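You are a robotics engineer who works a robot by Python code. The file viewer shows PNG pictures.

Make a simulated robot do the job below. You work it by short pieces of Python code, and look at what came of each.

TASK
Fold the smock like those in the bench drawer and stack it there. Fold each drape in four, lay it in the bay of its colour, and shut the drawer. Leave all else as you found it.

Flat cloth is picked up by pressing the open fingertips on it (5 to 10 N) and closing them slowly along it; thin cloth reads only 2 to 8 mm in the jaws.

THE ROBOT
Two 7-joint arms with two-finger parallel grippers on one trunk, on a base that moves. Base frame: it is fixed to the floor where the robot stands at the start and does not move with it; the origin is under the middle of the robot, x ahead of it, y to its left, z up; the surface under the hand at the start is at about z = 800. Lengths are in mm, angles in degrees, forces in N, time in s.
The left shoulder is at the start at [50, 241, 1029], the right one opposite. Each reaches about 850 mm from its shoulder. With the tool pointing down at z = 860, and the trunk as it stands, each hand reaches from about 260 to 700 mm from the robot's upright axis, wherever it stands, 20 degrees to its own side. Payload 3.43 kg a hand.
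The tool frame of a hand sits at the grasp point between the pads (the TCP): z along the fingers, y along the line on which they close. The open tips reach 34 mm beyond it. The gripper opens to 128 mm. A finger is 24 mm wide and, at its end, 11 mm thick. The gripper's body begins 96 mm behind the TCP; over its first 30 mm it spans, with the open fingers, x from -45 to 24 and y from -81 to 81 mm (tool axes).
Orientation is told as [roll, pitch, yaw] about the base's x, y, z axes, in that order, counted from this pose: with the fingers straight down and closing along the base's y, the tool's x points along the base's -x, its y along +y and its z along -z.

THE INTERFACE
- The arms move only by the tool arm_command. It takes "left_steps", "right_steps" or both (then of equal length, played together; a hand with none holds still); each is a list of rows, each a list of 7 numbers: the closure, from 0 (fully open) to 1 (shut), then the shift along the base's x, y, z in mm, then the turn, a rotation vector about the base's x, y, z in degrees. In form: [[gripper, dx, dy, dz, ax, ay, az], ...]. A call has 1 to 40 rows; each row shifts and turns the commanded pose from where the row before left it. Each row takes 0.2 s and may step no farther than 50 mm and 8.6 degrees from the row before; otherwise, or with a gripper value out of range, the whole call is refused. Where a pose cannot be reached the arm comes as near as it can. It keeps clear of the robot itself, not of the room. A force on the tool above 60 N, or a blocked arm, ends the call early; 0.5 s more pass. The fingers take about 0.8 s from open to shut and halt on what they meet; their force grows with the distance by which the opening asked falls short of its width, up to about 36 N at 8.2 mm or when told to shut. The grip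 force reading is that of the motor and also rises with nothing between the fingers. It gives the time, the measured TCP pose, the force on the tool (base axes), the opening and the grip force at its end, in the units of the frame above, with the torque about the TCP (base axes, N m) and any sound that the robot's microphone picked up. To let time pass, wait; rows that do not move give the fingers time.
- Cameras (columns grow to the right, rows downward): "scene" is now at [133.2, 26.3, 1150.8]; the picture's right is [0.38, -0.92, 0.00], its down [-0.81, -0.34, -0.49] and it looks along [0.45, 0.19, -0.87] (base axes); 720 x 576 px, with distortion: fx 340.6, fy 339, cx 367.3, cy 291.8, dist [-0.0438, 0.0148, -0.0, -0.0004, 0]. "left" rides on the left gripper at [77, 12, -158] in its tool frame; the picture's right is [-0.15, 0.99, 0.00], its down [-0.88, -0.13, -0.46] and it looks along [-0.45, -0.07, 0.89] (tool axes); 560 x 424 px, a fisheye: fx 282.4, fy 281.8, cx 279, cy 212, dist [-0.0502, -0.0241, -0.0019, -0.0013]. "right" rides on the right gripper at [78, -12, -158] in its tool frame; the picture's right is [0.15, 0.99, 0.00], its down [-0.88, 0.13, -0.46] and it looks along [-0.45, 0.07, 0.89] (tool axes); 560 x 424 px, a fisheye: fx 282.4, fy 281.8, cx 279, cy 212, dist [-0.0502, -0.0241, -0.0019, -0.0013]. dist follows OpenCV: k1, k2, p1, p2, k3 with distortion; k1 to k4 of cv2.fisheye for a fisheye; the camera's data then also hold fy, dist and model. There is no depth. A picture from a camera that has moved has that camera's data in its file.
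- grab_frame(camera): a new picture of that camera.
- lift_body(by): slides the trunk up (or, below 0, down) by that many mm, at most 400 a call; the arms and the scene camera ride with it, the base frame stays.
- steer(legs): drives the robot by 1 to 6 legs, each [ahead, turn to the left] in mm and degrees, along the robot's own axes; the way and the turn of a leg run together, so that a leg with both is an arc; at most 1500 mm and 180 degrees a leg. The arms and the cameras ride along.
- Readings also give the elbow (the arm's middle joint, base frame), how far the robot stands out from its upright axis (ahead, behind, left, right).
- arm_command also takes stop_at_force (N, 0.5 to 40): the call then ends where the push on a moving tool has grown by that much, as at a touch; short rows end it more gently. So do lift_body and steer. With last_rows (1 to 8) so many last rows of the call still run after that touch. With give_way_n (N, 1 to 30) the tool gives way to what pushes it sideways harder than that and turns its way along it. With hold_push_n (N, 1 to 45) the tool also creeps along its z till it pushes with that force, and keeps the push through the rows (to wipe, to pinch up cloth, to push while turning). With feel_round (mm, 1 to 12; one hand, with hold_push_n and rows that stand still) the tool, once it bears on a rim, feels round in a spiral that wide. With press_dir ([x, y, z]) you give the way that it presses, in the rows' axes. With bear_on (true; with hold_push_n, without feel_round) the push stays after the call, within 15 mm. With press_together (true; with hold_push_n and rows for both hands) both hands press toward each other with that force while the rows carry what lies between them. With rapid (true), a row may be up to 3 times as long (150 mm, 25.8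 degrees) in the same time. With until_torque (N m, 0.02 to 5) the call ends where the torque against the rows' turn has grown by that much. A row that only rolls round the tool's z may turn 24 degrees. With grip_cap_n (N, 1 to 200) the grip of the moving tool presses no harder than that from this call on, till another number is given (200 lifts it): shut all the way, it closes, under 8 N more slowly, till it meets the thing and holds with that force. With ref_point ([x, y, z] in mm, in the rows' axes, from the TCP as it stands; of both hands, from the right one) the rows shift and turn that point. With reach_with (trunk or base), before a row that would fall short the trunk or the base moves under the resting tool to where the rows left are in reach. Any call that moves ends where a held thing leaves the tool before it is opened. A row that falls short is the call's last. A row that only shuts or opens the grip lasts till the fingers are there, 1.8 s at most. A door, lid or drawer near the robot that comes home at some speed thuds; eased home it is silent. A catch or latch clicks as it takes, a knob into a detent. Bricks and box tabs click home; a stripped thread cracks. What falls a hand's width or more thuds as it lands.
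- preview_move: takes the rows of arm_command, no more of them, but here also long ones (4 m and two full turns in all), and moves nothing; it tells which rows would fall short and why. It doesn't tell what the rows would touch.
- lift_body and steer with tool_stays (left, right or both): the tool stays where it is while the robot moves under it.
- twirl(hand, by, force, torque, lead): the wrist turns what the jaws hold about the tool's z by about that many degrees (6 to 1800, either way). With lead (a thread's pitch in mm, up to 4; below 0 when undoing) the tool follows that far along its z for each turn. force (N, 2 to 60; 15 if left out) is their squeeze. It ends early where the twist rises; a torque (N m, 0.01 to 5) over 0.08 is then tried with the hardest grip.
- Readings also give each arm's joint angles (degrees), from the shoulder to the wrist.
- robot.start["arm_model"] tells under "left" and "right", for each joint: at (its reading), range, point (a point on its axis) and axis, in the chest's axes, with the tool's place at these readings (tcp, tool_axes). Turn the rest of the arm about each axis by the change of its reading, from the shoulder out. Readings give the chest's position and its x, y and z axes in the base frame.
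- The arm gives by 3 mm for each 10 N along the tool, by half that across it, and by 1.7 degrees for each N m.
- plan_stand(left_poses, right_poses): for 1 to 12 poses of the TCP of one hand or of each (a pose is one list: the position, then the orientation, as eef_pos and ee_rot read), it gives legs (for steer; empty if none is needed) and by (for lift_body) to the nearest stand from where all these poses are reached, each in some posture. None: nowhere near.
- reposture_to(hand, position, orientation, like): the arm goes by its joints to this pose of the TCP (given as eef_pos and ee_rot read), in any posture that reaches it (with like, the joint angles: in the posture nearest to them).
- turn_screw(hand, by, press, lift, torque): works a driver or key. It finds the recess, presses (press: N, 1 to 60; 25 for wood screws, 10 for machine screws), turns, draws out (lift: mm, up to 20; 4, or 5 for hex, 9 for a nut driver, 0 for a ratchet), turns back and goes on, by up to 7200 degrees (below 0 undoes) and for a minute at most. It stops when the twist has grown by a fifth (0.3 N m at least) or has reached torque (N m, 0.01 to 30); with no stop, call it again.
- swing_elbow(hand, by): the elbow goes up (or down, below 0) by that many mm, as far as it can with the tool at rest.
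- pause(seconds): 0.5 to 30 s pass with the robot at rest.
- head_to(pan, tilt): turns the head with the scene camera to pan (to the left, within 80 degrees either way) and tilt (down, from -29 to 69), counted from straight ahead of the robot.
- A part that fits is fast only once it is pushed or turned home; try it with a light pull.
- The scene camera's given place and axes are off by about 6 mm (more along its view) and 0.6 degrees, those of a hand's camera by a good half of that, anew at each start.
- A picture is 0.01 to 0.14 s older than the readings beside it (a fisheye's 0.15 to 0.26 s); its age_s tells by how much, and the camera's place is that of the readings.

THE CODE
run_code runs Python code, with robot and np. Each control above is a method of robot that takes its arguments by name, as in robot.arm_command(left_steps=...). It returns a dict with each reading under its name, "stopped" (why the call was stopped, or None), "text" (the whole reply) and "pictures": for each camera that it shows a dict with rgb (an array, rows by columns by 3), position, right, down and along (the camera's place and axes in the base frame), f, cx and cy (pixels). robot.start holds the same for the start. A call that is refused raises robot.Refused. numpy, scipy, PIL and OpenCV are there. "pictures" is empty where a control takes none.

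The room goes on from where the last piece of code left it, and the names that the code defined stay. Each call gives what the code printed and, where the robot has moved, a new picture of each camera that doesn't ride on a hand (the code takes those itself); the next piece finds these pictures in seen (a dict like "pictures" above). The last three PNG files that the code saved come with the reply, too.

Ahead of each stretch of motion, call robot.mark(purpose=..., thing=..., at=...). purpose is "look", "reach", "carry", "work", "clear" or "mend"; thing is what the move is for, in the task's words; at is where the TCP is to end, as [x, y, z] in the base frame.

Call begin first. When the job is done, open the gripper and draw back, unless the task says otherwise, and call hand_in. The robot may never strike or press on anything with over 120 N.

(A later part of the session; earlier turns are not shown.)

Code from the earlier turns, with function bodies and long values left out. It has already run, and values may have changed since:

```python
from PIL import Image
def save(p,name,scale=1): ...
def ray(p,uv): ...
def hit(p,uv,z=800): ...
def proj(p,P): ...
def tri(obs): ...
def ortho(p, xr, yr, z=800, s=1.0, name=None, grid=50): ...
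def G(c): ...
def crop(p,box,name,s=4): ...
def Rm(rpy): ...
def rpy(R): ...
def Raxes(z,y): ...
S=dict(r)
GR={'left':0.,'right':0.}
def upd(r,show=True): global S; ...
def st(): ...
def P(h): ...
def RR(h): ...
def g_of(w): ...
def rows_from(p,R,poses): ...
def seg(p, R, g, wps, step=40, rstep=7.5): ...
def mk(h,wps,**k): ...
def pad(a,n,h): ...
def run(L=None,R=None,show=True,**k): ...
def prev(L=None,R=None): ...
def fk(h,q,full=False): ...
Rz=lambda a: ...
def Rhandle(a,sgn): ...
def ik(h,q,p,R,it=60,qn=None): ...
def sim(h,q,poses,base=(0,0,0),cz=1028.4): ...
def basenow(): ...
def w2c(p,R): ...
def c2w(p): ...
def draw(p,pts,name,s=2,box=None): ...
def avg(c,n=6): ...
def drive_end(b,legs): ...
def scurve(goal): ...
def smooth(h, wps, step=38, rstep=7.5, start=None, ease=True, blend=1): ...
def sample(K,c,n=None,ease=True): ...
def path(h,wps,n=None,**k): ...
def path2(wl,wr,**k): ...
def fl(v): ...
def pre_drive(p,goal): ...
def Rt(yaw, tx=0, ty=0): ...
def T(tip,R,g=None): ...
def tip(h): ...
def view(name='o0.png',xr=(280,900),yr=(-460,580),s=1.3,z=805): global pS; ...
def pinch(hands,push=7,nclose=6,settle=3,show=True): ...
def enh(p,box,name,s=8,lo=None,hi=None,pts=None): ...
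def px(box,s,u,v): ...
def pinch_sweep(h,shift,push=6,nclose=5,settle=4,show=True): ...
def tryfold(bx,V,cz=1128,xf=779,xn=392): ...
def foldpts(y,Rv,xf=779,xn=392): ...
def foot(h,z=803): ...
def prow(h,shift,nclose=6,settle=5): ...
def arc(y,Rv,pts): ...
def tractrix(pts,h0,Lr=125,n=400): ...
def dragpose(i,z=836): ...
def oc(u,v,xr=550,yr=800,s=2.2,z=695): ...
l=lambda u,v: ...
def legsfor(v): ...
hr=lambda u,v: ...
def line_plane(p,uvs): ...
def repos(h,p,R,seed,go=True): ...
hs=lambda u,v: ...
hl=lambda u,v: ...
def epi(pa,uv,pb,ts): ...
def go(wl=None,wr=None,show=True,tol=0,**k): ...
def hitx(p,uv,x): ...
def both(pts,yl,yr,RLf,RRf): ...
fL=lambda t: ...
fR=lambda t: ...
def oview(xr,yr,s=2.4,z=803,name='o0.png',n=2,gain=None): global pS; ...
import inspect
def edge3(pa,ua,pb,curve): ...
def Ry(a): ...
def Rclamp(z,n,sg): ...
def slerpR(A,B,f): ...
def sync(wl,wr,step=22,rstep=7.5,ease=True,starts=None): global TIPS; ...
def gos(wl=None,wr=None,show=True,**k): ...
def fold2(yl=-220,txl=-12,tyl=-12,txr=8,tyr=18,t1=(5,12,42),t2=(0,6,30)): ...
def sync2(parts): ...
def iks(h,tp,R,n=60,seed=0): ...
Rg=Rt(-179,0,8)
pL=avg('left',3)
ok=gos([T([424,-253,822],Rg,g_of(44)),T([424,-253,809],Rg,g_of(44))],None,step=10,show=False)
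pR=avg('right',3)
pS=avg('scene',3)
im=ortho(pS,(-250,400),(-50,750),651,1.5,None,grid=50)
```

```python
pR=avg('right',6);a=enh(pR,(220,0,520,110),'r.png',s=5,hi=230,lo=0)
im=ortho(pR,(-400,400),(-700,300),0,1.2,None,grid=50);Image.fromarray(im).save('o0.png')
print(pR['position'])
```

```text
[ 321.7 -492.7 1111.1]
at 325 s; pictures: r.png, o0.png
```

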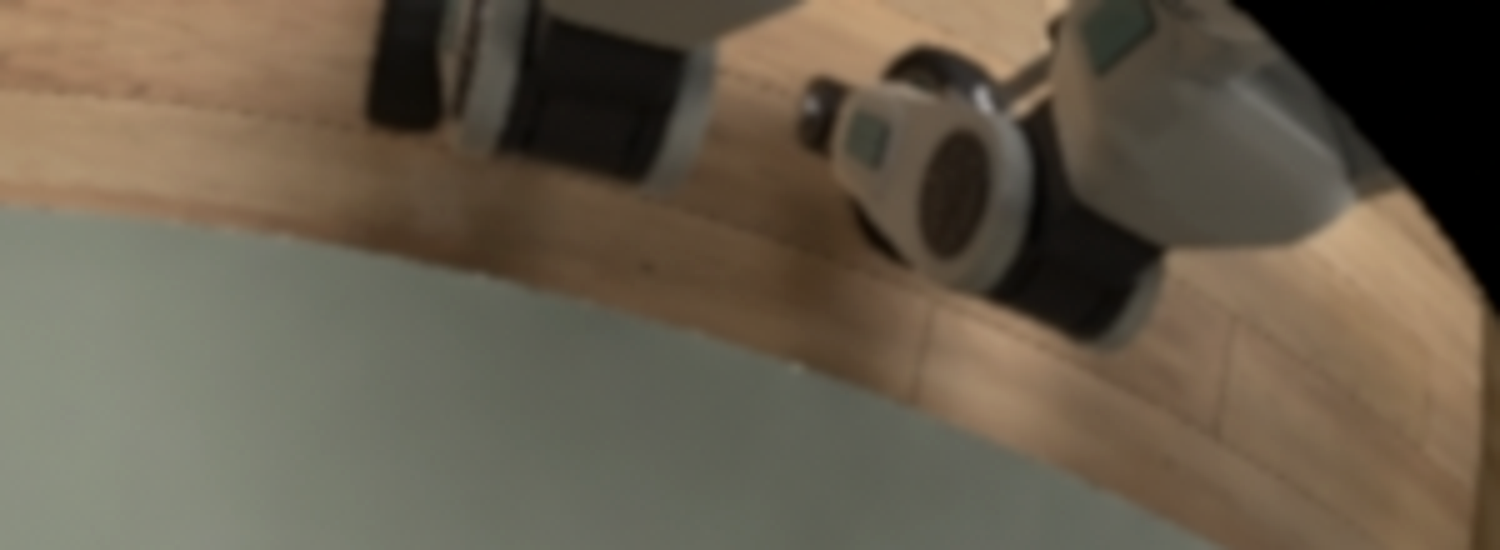

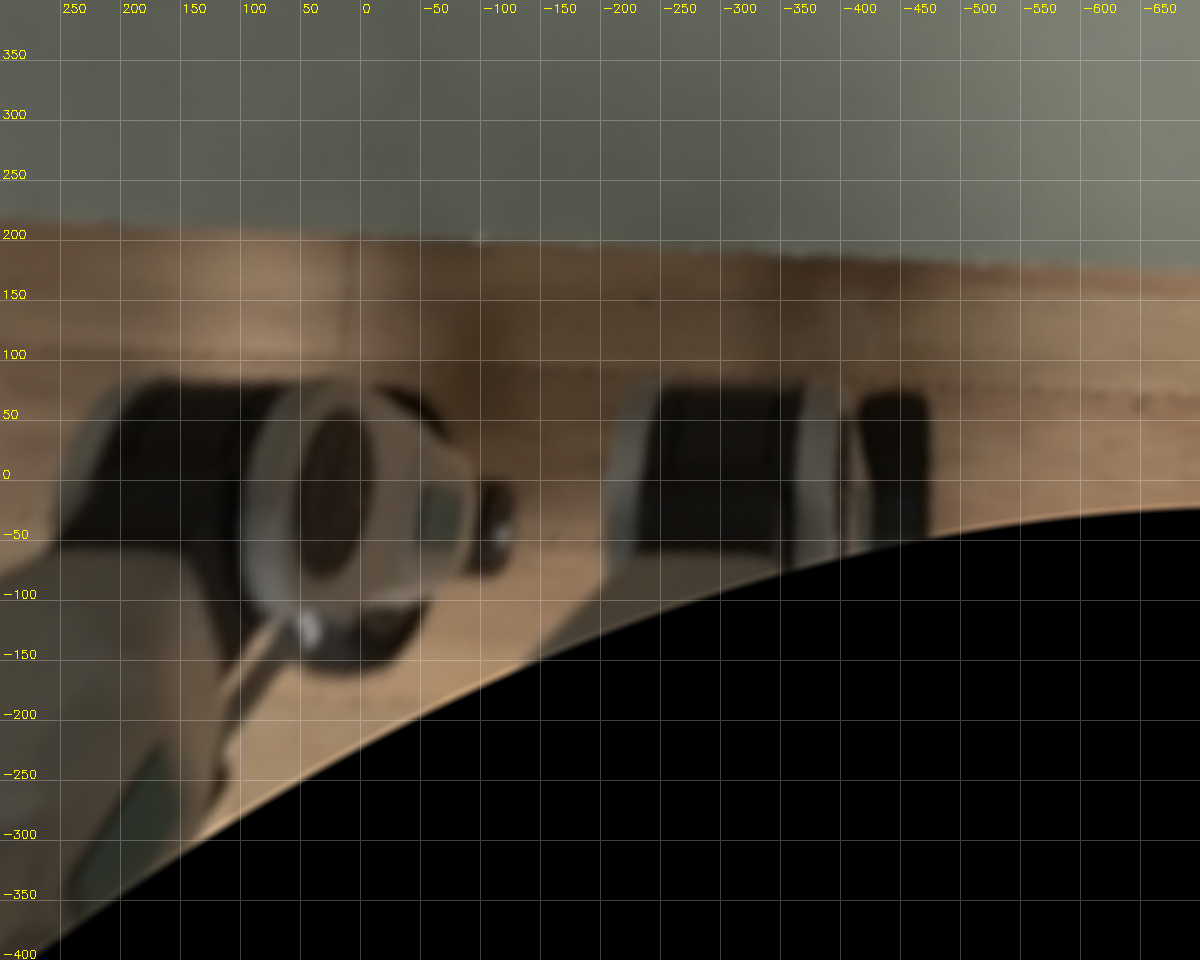

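```python
robot.mark(purpose='carry',thing='purple drape',at=[-4,359,705])
r=robot.steer(legs=[[-20,52]]);upd(r);print(r['text'][:400])
upd(robot.head_to(pan=28,tilt=48),False)
pS=avg('scene',3);Image.fromarray(pS['rgb']).resize((1440,1152),Image.BICUBIC).save('s.png')
pL=avg('left',3);enh(pL,(0,0,560,424),'l.png',s=2)
pR=avg('right',3);enh(pR,(0,0,560,424),'r.png',s=2)
```

```text
t 328.2 stopped None base [12.2, -260.0, 51.9] chest [11.9, -261.4, 1185.9]
  left [179.6, 102.5, 1031.9] [-0.5, -0.4, -122.6] F [0.2, 0.5, -0.1] w 2.3 g 35.6 q [93.2, 29.7, -78.2, 110.2, 97.7, -102.1, -92.9] elb [-82.0, 230.5, 1204.9]
  right [416.9, -108.2, 951.8] [0.3, 0.0, 52.0] F [-0.4, 0.6, -0.2] w 31.4 g 0.1 q [70.7, 55.6, -67.5, 124.0, -95.2, 101.1, -114.3] elb [537.9, -378.3, 1132.4]
  > stops so far: 1
t: 328.2
left_eef_pos: [179.6, 102.5, 1031.9]
left_ee_rot: [-0.5, -0.4, -122.6]
left_ft_force: [0.2, 0.5, -0.1]
left_torque: [0.0, 0.02, 0.0]
left_width: 2.3
left_grip_force: 35.6
left_joint angles: [93.2, 29.7, -78.2, 110.2, 97.7, -102.1, -92.9]
left_elbow: [-82.0, 230.5, 1204.9]
right_eef_pos: [416.9, -108.2, 951.8]
right_ee_rot: [0.3, 0.0, 52.0]
right_ft_force: [-0.4, 0.6, -0.2]
right_torque: [
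at 330 s; pictures: scene, s.png, l.png, r.png
```

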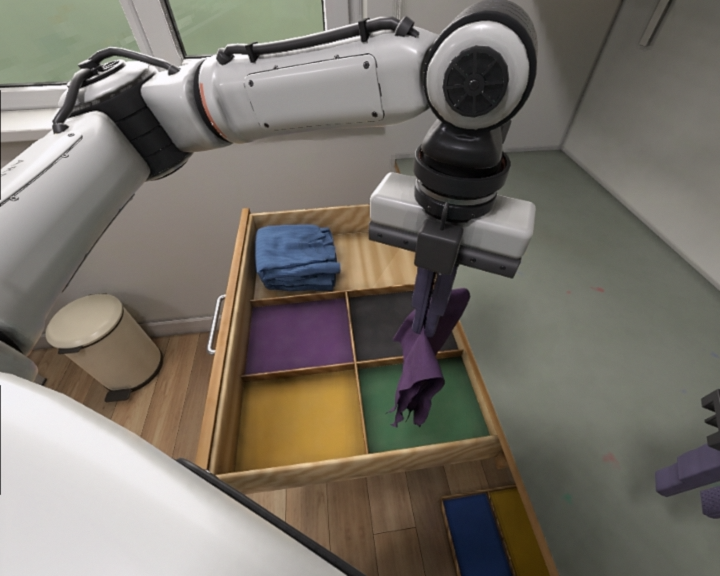

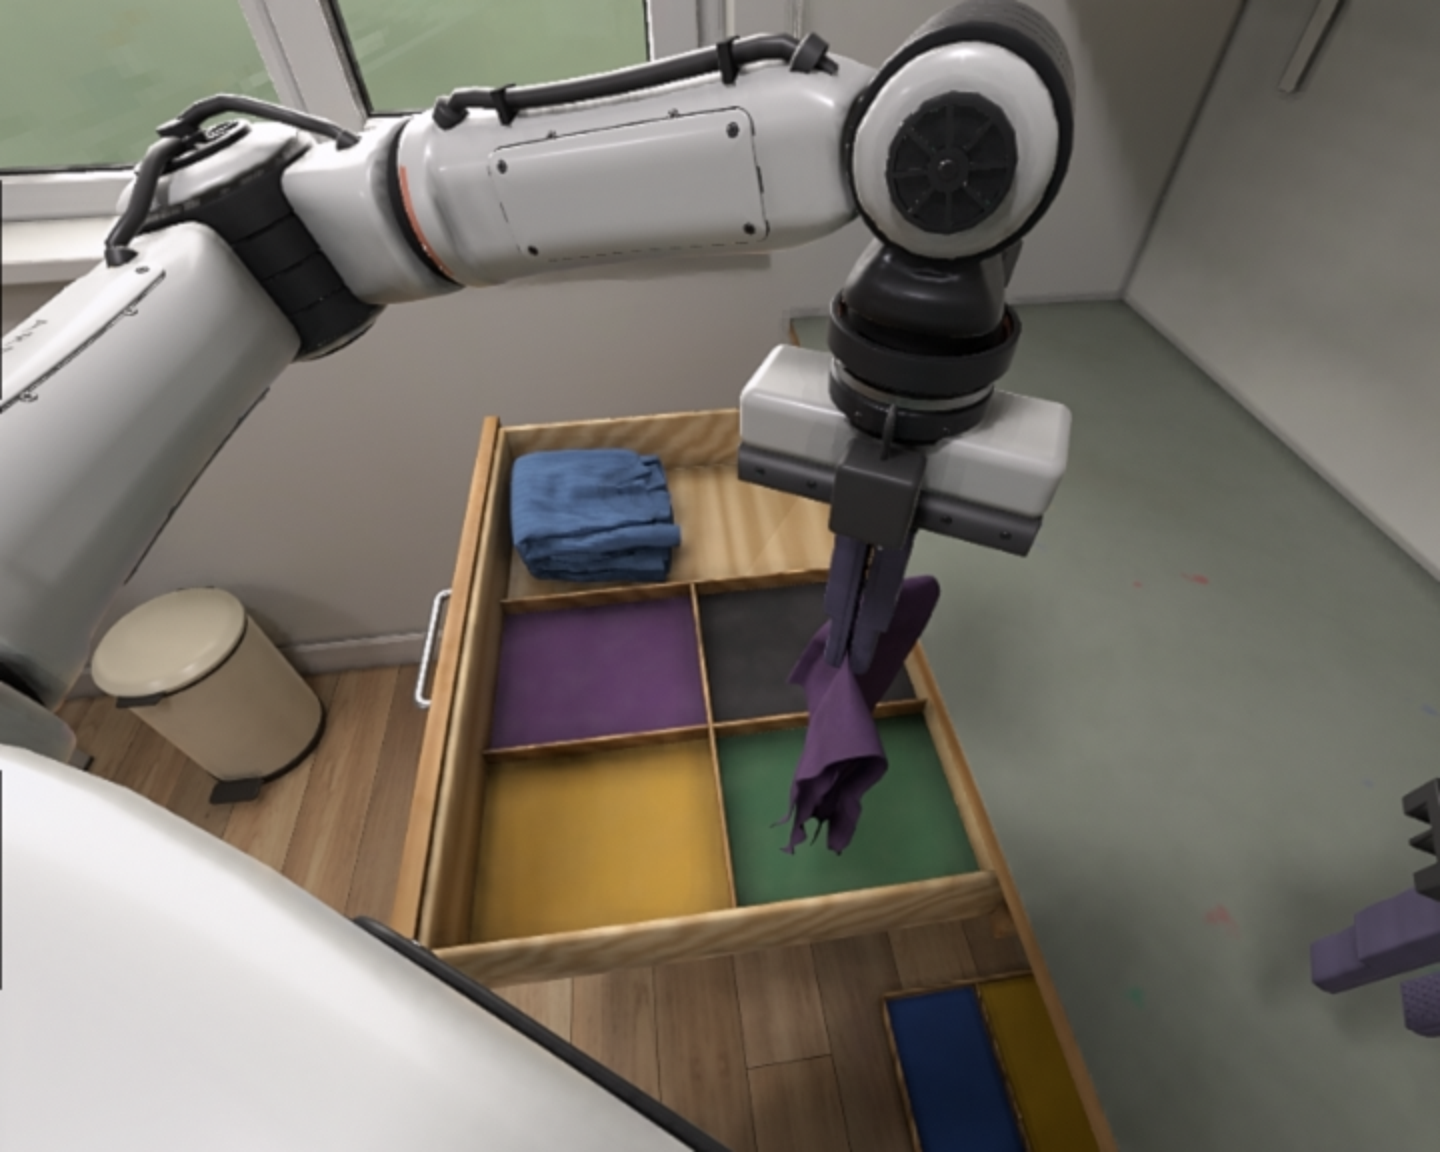

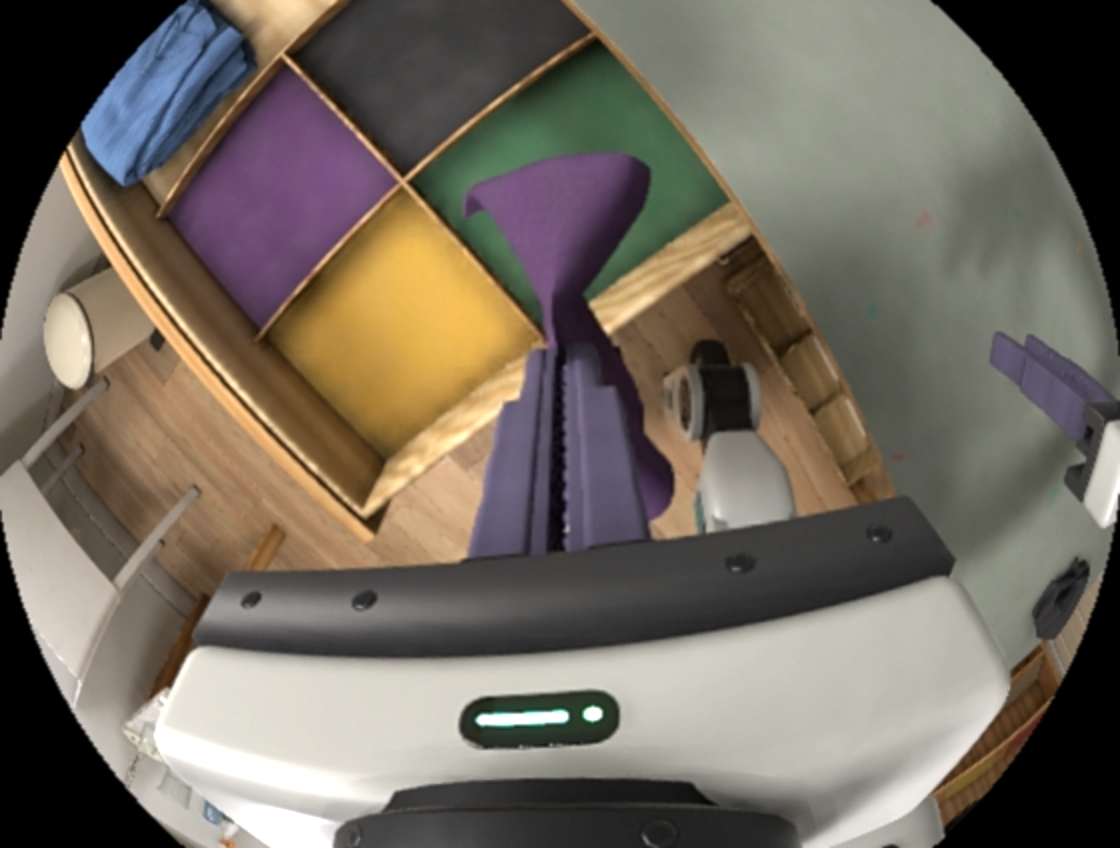

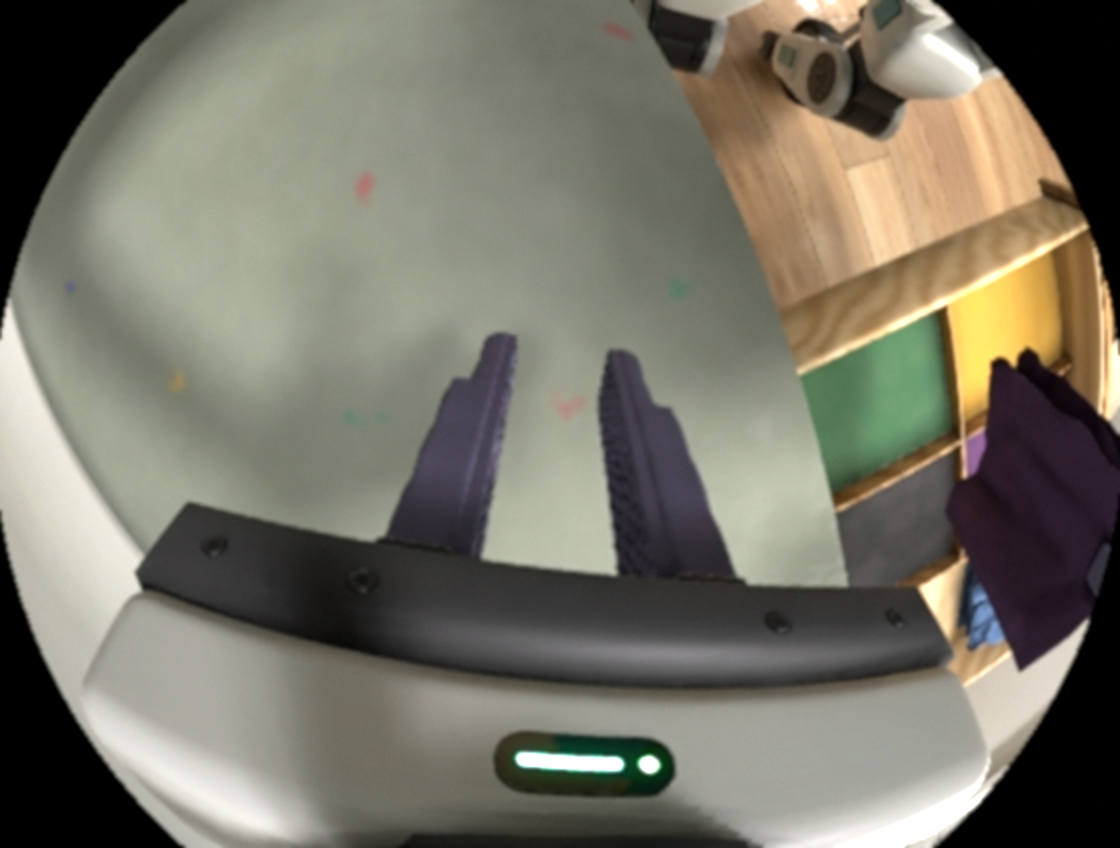

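```python
for nm,u in [('far-front',(503,603)),('far-rear',(694,585)),('near-rear',(711,724)),('near-front',(486,752))]:
    print(nm,hit(pS,(u[0]/2,u[1]/2),681).round(),)
print(hit(pL,(402/2,180/2),681).round(),hit(pL,(286/2,55/2),681).round(),hit(pL,(162/2,214/2),681).round(),hit(pL,(261/2,337/2),681).round())
print('bottom',tri([(pS,(790/2,850/2)),(pR,(1030/2,352/2))]),tri([(pS,(840/2,852/2)),(pR,(998/2,362/2))]))
Rb=Rt(-92)
wb=[T([80,260,960],Rt(-105),1),T([-60,355,880],Rb,1),T([-88,359,838],Rb,1),T([-78,359,808],Rb,1),T([-40,358,765],Rb,1),T([10,357,715],Rb,1),T([45,356,680],Rb,1),T([60,355,670],Rb,1)]
L,_=sync(wb,None,step=30);prev(L=L)
```

```text
far-front [[-120.  466.  681.]]
far-rear [[119. 455. 681.]]
near-rear [[110. 251. 681.]]
near-front [[-128.  258.  681.]]
[[113. 245. 681.]] [[122. 444. 681.]] [[-106.  453.  681.]] [[-115.  249.  681.]]
bottom (array([137.3,  41.4, 862. ]), [2.2, 2.2]) (array([171.5,  35.5, 857.4]), [2.2, 2.2])
24 rows: every row is in reach
at 330 s; pictures: scene
```

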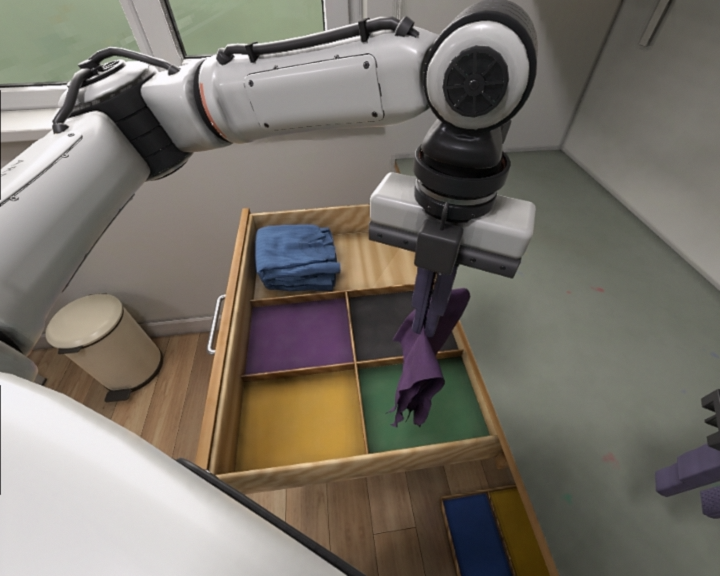

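```python
wb=[T([70,270,955],Rt(-104),1),T([-35,355,885],Rb,1),T([-86,358,835],Rb,1),T([-82,358,806],Rb,1),T([-45,357,766],Rb,1),T([5,355,718],Rb,1),T([42,354,685],Rb,1),T([57,353,672],Rb,1)]
robot.mark(purpose='carry',thing='purple drape',at=fl(wb[-1][0]))
gos(wb,None,step=26)
pS=avg('scene',3);enh(pS,(200,250,420,420),'s.png',s=5,hi=170)
pL=avg('left',3);enh(pL,(0,0,560,424),'l.png',s=2)
```

```text
t 335.8 stopped None base [12.1, -260.0, 52.0] chest [11.6, -261.7, 1186.4]
  left [56.1, 352.5, 708.0] [-0.3, 0.2, -92.0] F [-1.7, 0.3, 6.1] w 2.3 g 35.4 q [63.3, 43.8, -91.9, 66.9, 79.1, -64.1, -117.9] elb [-173.5, 218.9, 1077.6]
  right [416.4, -108.1, 951.9] [0.3, 0.1, 52.0] F [-0.1, -0.4, -0.2] w 31.4 g 0.0 q [70.7, 55.6, -67.5, 124.0, -95.3, 101.1, -114.4] elb [537.9, -378.3, 1132.4]
  > left joints allow a turn about the tool's z of: [50.0, -290.0]
  > stops so far: 1
at 336 s; pictures: scene, s.png, l.png
```

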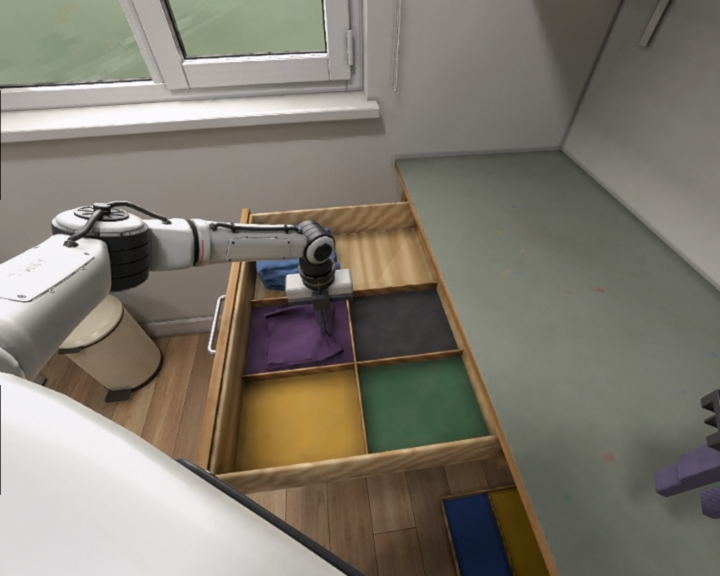

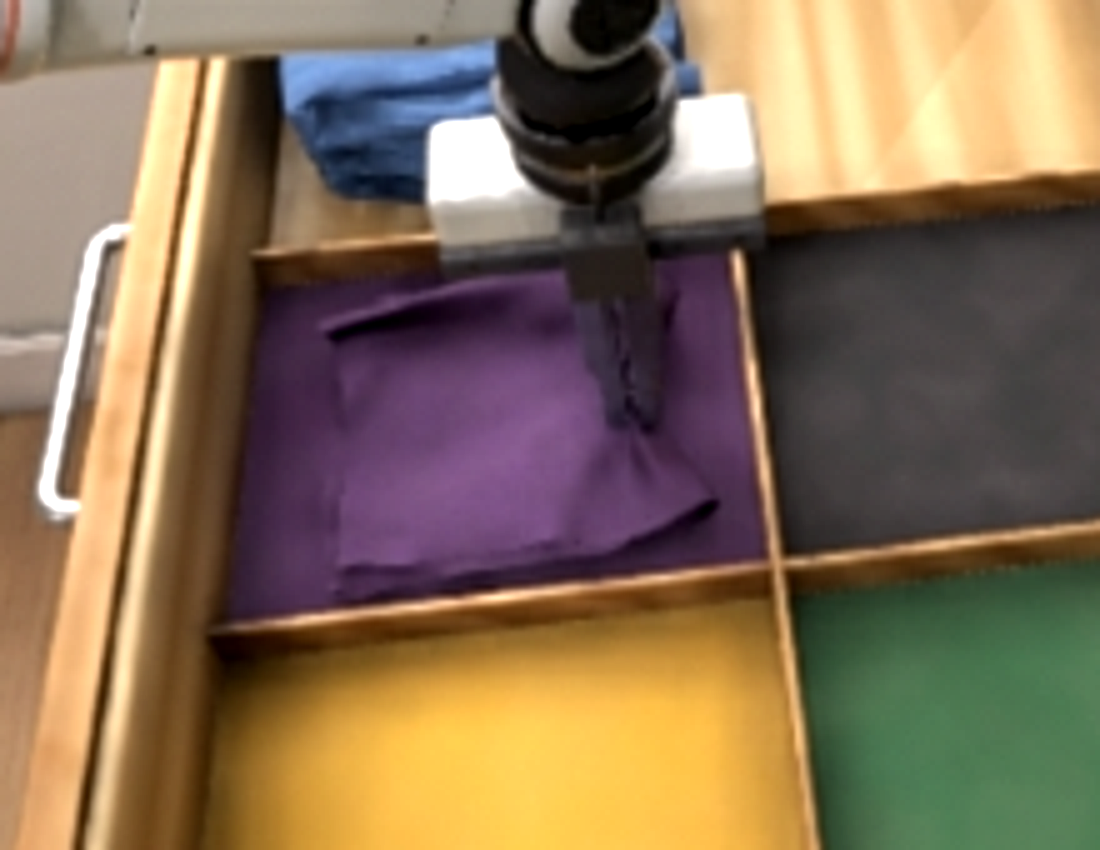

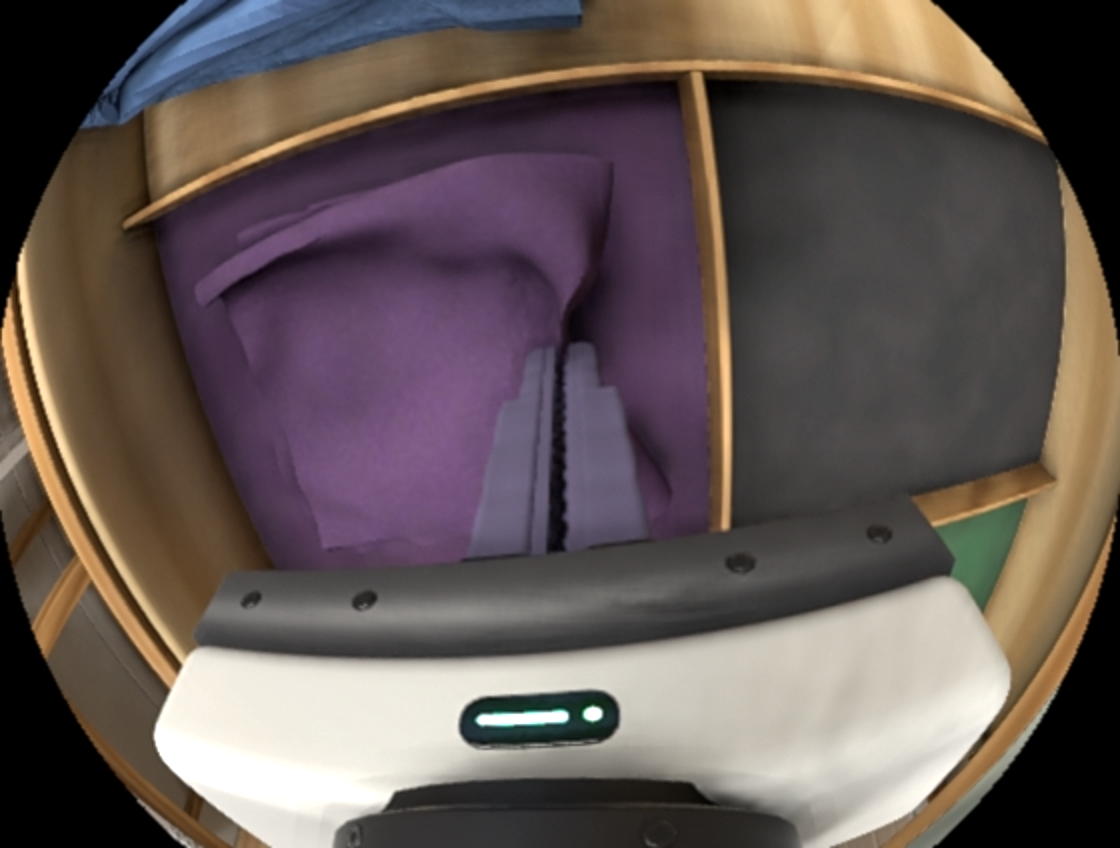

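```python
robot.mark(purpose='clear',thing='purple drape',at=[46,190,950])
L1,_=sync([T([57,353,678],Rb,1),T([61,353,679],Rb,g_of(22)),T([72,352,681],Rb,g_of(26)),T([76,350,715],Rb,g_of(28))],None,step=9,ease=False)
ok=gos([T([57,353,678],Rb,1),T([61,353,679],Rb,g_of(22)),T([72,352,682],Rb,g_of(26)),T([75,348,715],Rb,g_of(28)),T([66,300,830],Rt(-70),g_of(30)),T([46,190,915],Rt(-38),g_of(32))],None,step=40,ease=False) if False else None
def cat(h,parts):
    # rows for several stretches with their own pace, joined into one call
    p0,R0_,g0=P(h).copy(),RR(h).copy(),GR[h];rows=[]
    sP,sR,sG=S[h+'_eef_pos'],S[h+'_ee_rot'],GR[h]
    for w,k in parts:
        a,b=sync(w if h=='left' else None,w if h=='right' else None,**k);rows+=a or b
        S[h+'_eef_pos']=fl(w[-1][0]);S[h+'_ee_rot']=fl(rpy(w[-1][1]));GR[h]=rows[-1][0]
    S[h+'_eef_pos'],S[h+'_ee_rot'],GR[h]=sP,sR,sG
    return rows
def gor(L=None,R=None,show=True,**k):
    if L and R:
        n=max(len(L),len(R));L=pad(L,n,'left');R=pad(R,n,'right')
    a={}
    if L:a['left_steps']=L[:40]
    if R:a['right_steps']=R[:40]
    r=robot.preview_move(**a)
    if 'every row' in r['text']:
        run(L,R,show=show,**k);return not S['stopped']
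    print('NOT RUN',len(L or R),r['text']);return False
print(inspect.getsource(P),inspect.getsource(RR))
L=cat('left',[([T([57,353,678],Rb,1),T([60,353,679],Rb,g_of(22)),T([72,352,682],Rb,g_of(26))],dict(step=4,ease=False)),([T([75,348,720],Rb,g_of(28)),T([66,300,830],Rt(-70),g_of(30)),T([46,190,915],Rt(-38),g_of(32))],dict(step=38))])
print(np.sum(np.array(L)[:,1:4],0)+P('left'),len(L))
gor(L)
pS=avg('scene',4);im=ortho(pS,(-170,160),(210,500),668,3,None,grid=50).astype(float);Image.fromarray(np.clip((im-15)*1.9,0,255).astype(np.uint8)).save('o0.png')
pL=avg('left',3);enh(pL,(0,0,560,424),'l.png',s=2)
```

```text
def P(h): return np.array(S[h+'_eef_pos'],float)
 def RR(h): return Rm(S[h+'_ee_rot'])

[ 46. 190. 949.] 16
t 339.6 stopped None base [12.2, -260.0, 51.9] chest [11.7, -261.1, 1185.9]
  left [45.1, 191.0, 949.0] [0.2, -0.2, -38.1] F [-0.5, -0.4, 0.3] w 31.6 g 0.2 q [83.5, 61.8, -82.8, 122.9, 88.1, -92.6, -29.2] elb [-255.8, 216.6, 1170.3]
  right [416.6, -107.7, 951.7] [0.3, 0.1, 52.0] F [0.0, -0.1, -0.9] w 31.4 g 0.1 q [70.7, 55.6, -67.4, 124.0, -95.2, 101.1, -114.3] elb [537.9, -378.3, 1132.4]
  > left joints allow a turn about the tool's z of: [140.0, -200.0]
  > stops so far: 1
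at 340 s; pictures: scene, o0.png, l.png
```

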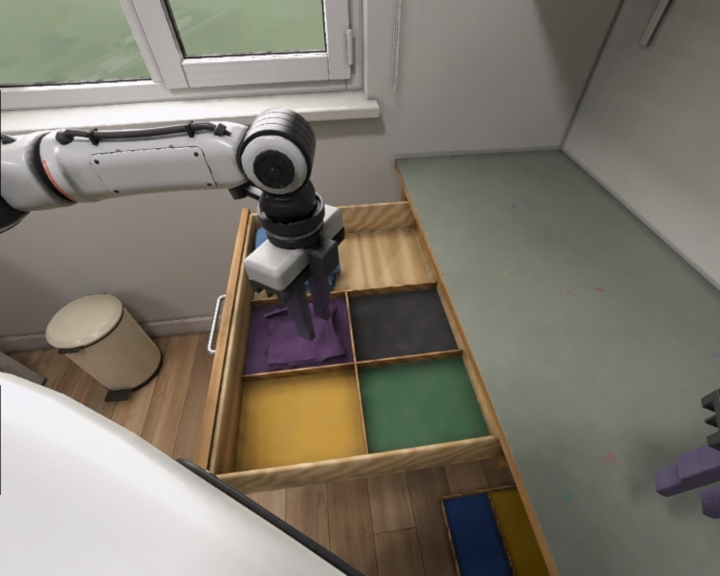

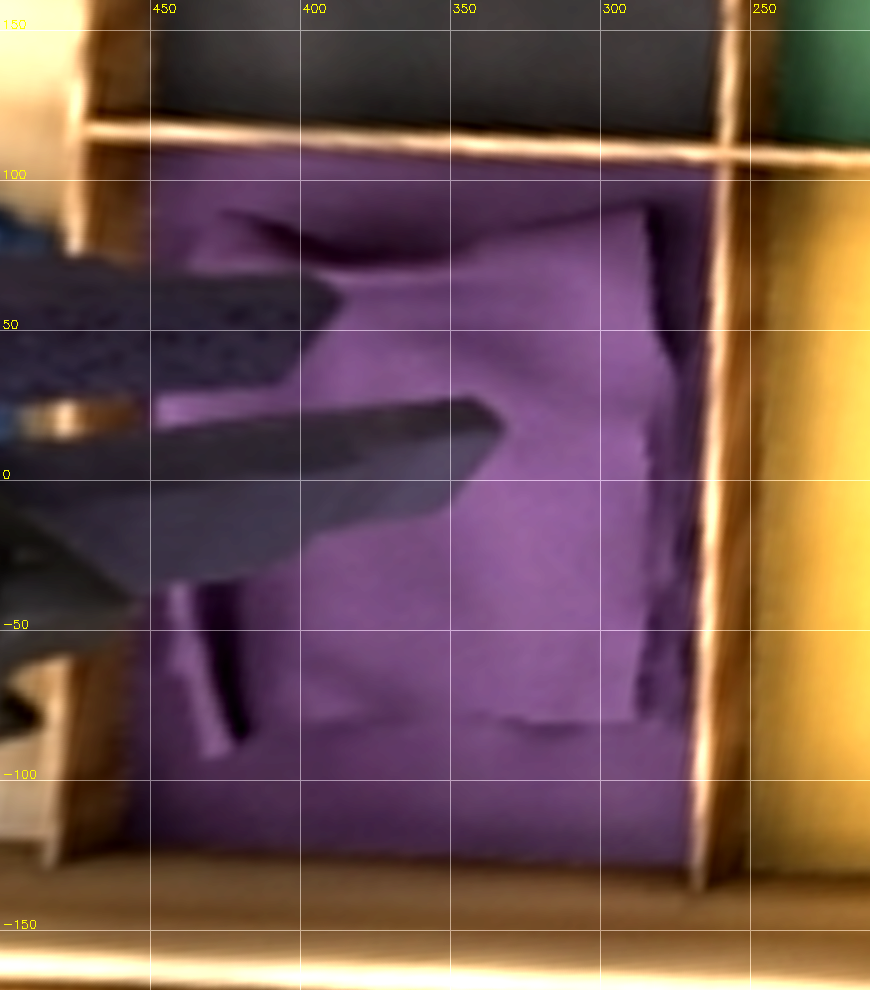

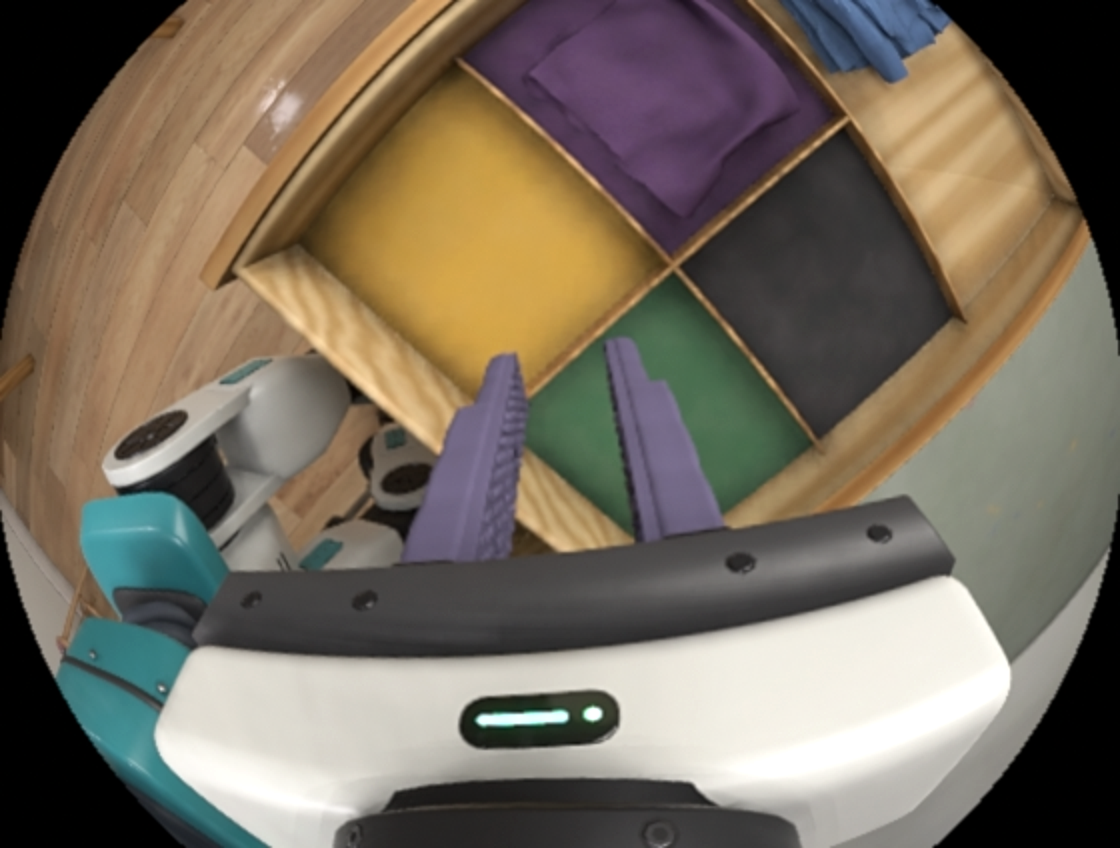

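```python
robot.mark(purpose='reach',thing='yellow drape',at=[650,-600,860])
r=robot.steer(legs=[[18,-52.5]]);upd(r)
upd(robot.head_to(pan=-8,tilt=48),False)
pS=avg('scene',6);Image.fromarray(pS['rgb']).resize((1440,1152),Image.BICUBIC).save('s.png')
print(proj(pS,[[720,-590,810]]))
```

```text
t 342.4 stopped None base [25.6, -252.7, 0.3] chest [28.3, -252.4, 1185.6]
  left [404.0, 0.9, 949.8] [0.1, -0.3, -89.9] F [0.2, 0.2, -0.6] w 31.6 g 0.0 q [83.4, 61.7, -82.8, 122.8, 88.1, -92.6, -29.3] elb [238.2, 254.0, 1171.4]
  right [400.5, -476.6, 951.3] [0.3, 0.1, 0.5] F [-0.7, -0.5, -0.3] w 31.4 g 0.1 q [70.7, 55.6, -67.4, 124.0, -95.2, 101.1, -114.4] elb [259.8, -739.7, 1130.9]
  > stops so far: 1
[[477.69257603 254.8456204 ]]
at 344 s; pictures: scene, s.png
```

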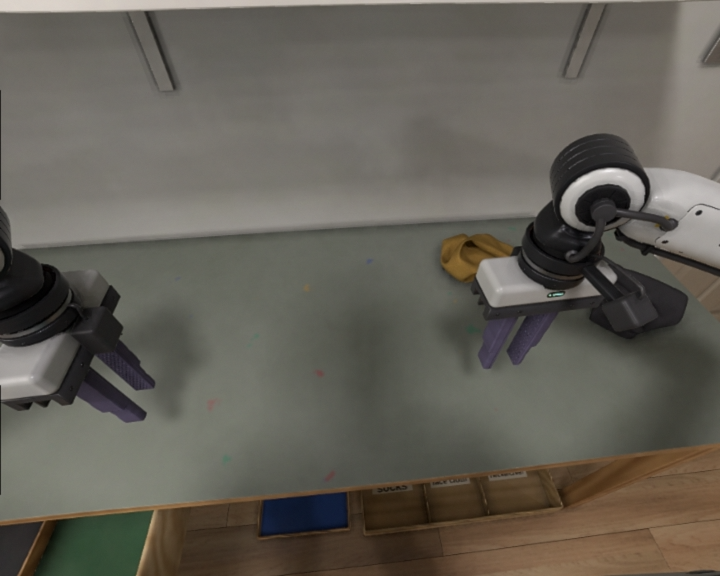

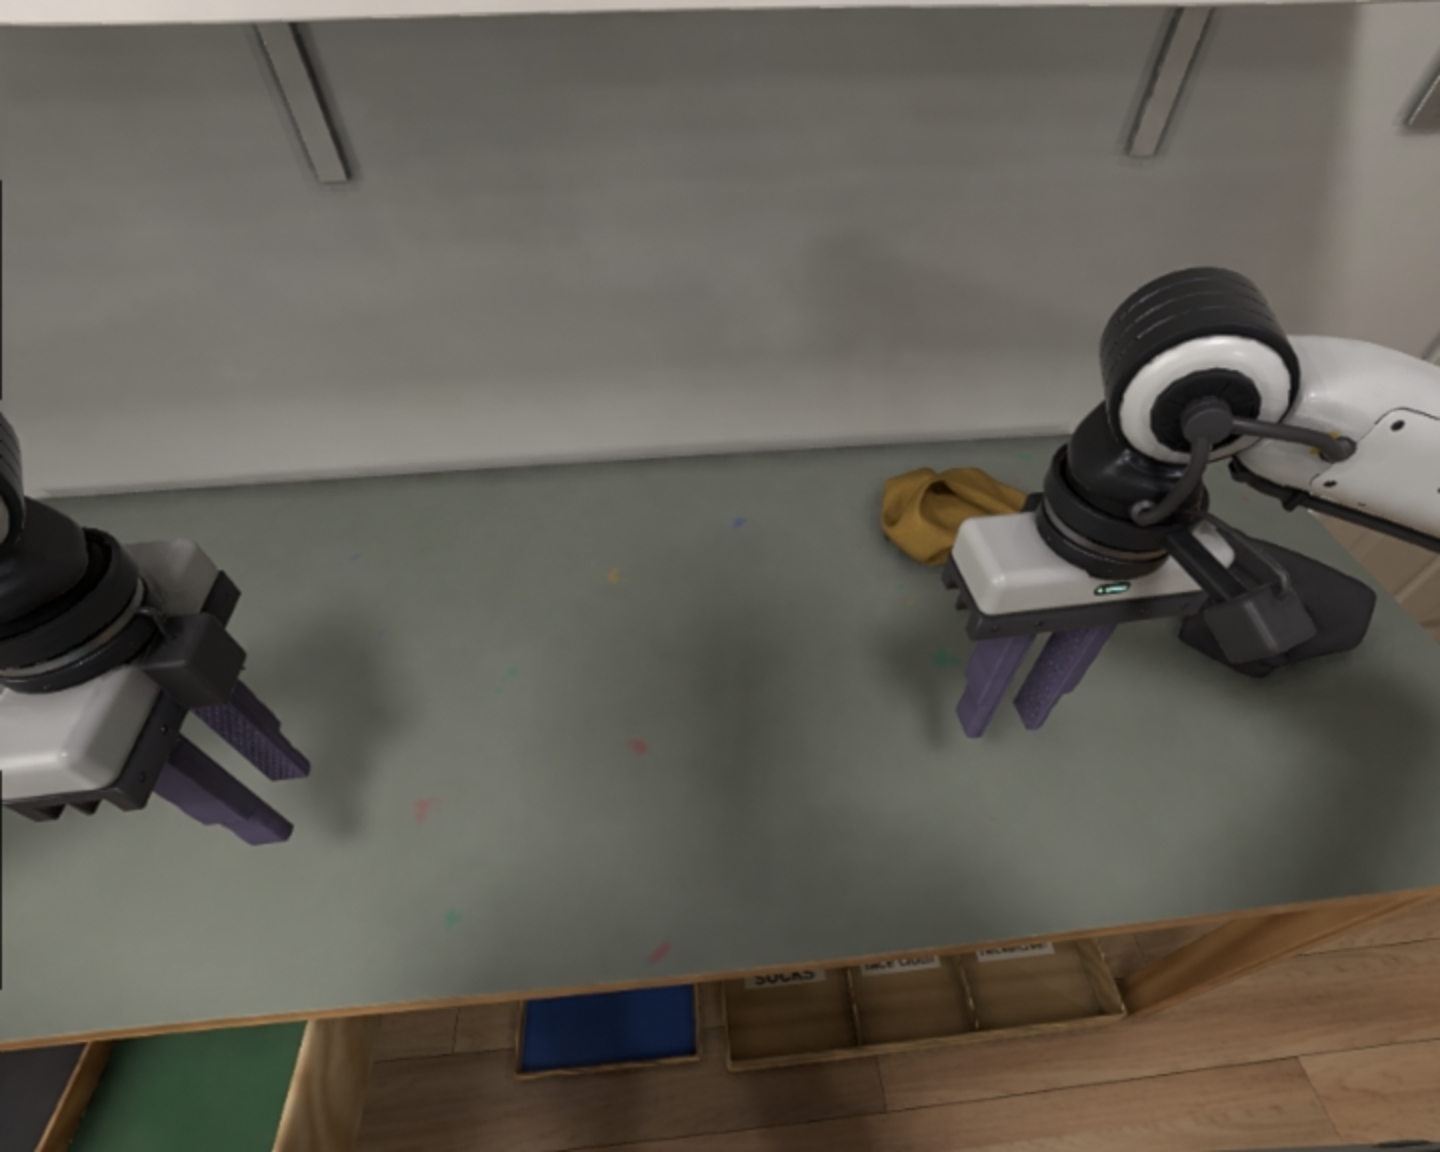

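```python
Ry_=Rt(0,20,0)
gos(None,[T([560,-570,915],Rt(0,12,0),g_of(32)),T([690,-625,890],Ry_,g_of(32))],step=38)
pR=avg('right',6);enh(pR,(130,60,460,300),'r.png',s=4)
im=ortho(pR,(590,830),(-730,-470),812,4,None,grid=50).astype(float);Image.fromarray(np.clip((im-10)*1.3,0,255).astype(np.uint8)).save('o0.png')
pS=avg('scene',6);enh(pS,(420,200,560,310),'s.png',s=8)
```

```text
t 346.5 stopped None base [25.6, -252.7, 0.3] chest [28.6, -252.5, 1185.6]
  left [404.3, 0.6, 949.7] [0.1, -0.3, -89.9] F [-0.7, -0.8, -0.5] w 31.6 g 0.1 q [83.4, 61.7, -82.8, 122.8, 88.1, -92.6, -29.3] elb [239.6, 251.4, 1169.6]
  right [676.5, -624.4, 920.1] [0.0, -19.9, 0.1] F [0.3, 1.2, 0.2] w 31.4 g 0.1 q [72.6, 44.8, -66.7, 65.5, -111.9, 75.5, -161.7] elb [304.5, -699.7, 1121.5]
  > right joints allow a turn about the tool's z of: [350.0, -10.0]
  > stops so far: 1
at 346 s; pictures: scene, r.png, o0.png, s.png
```

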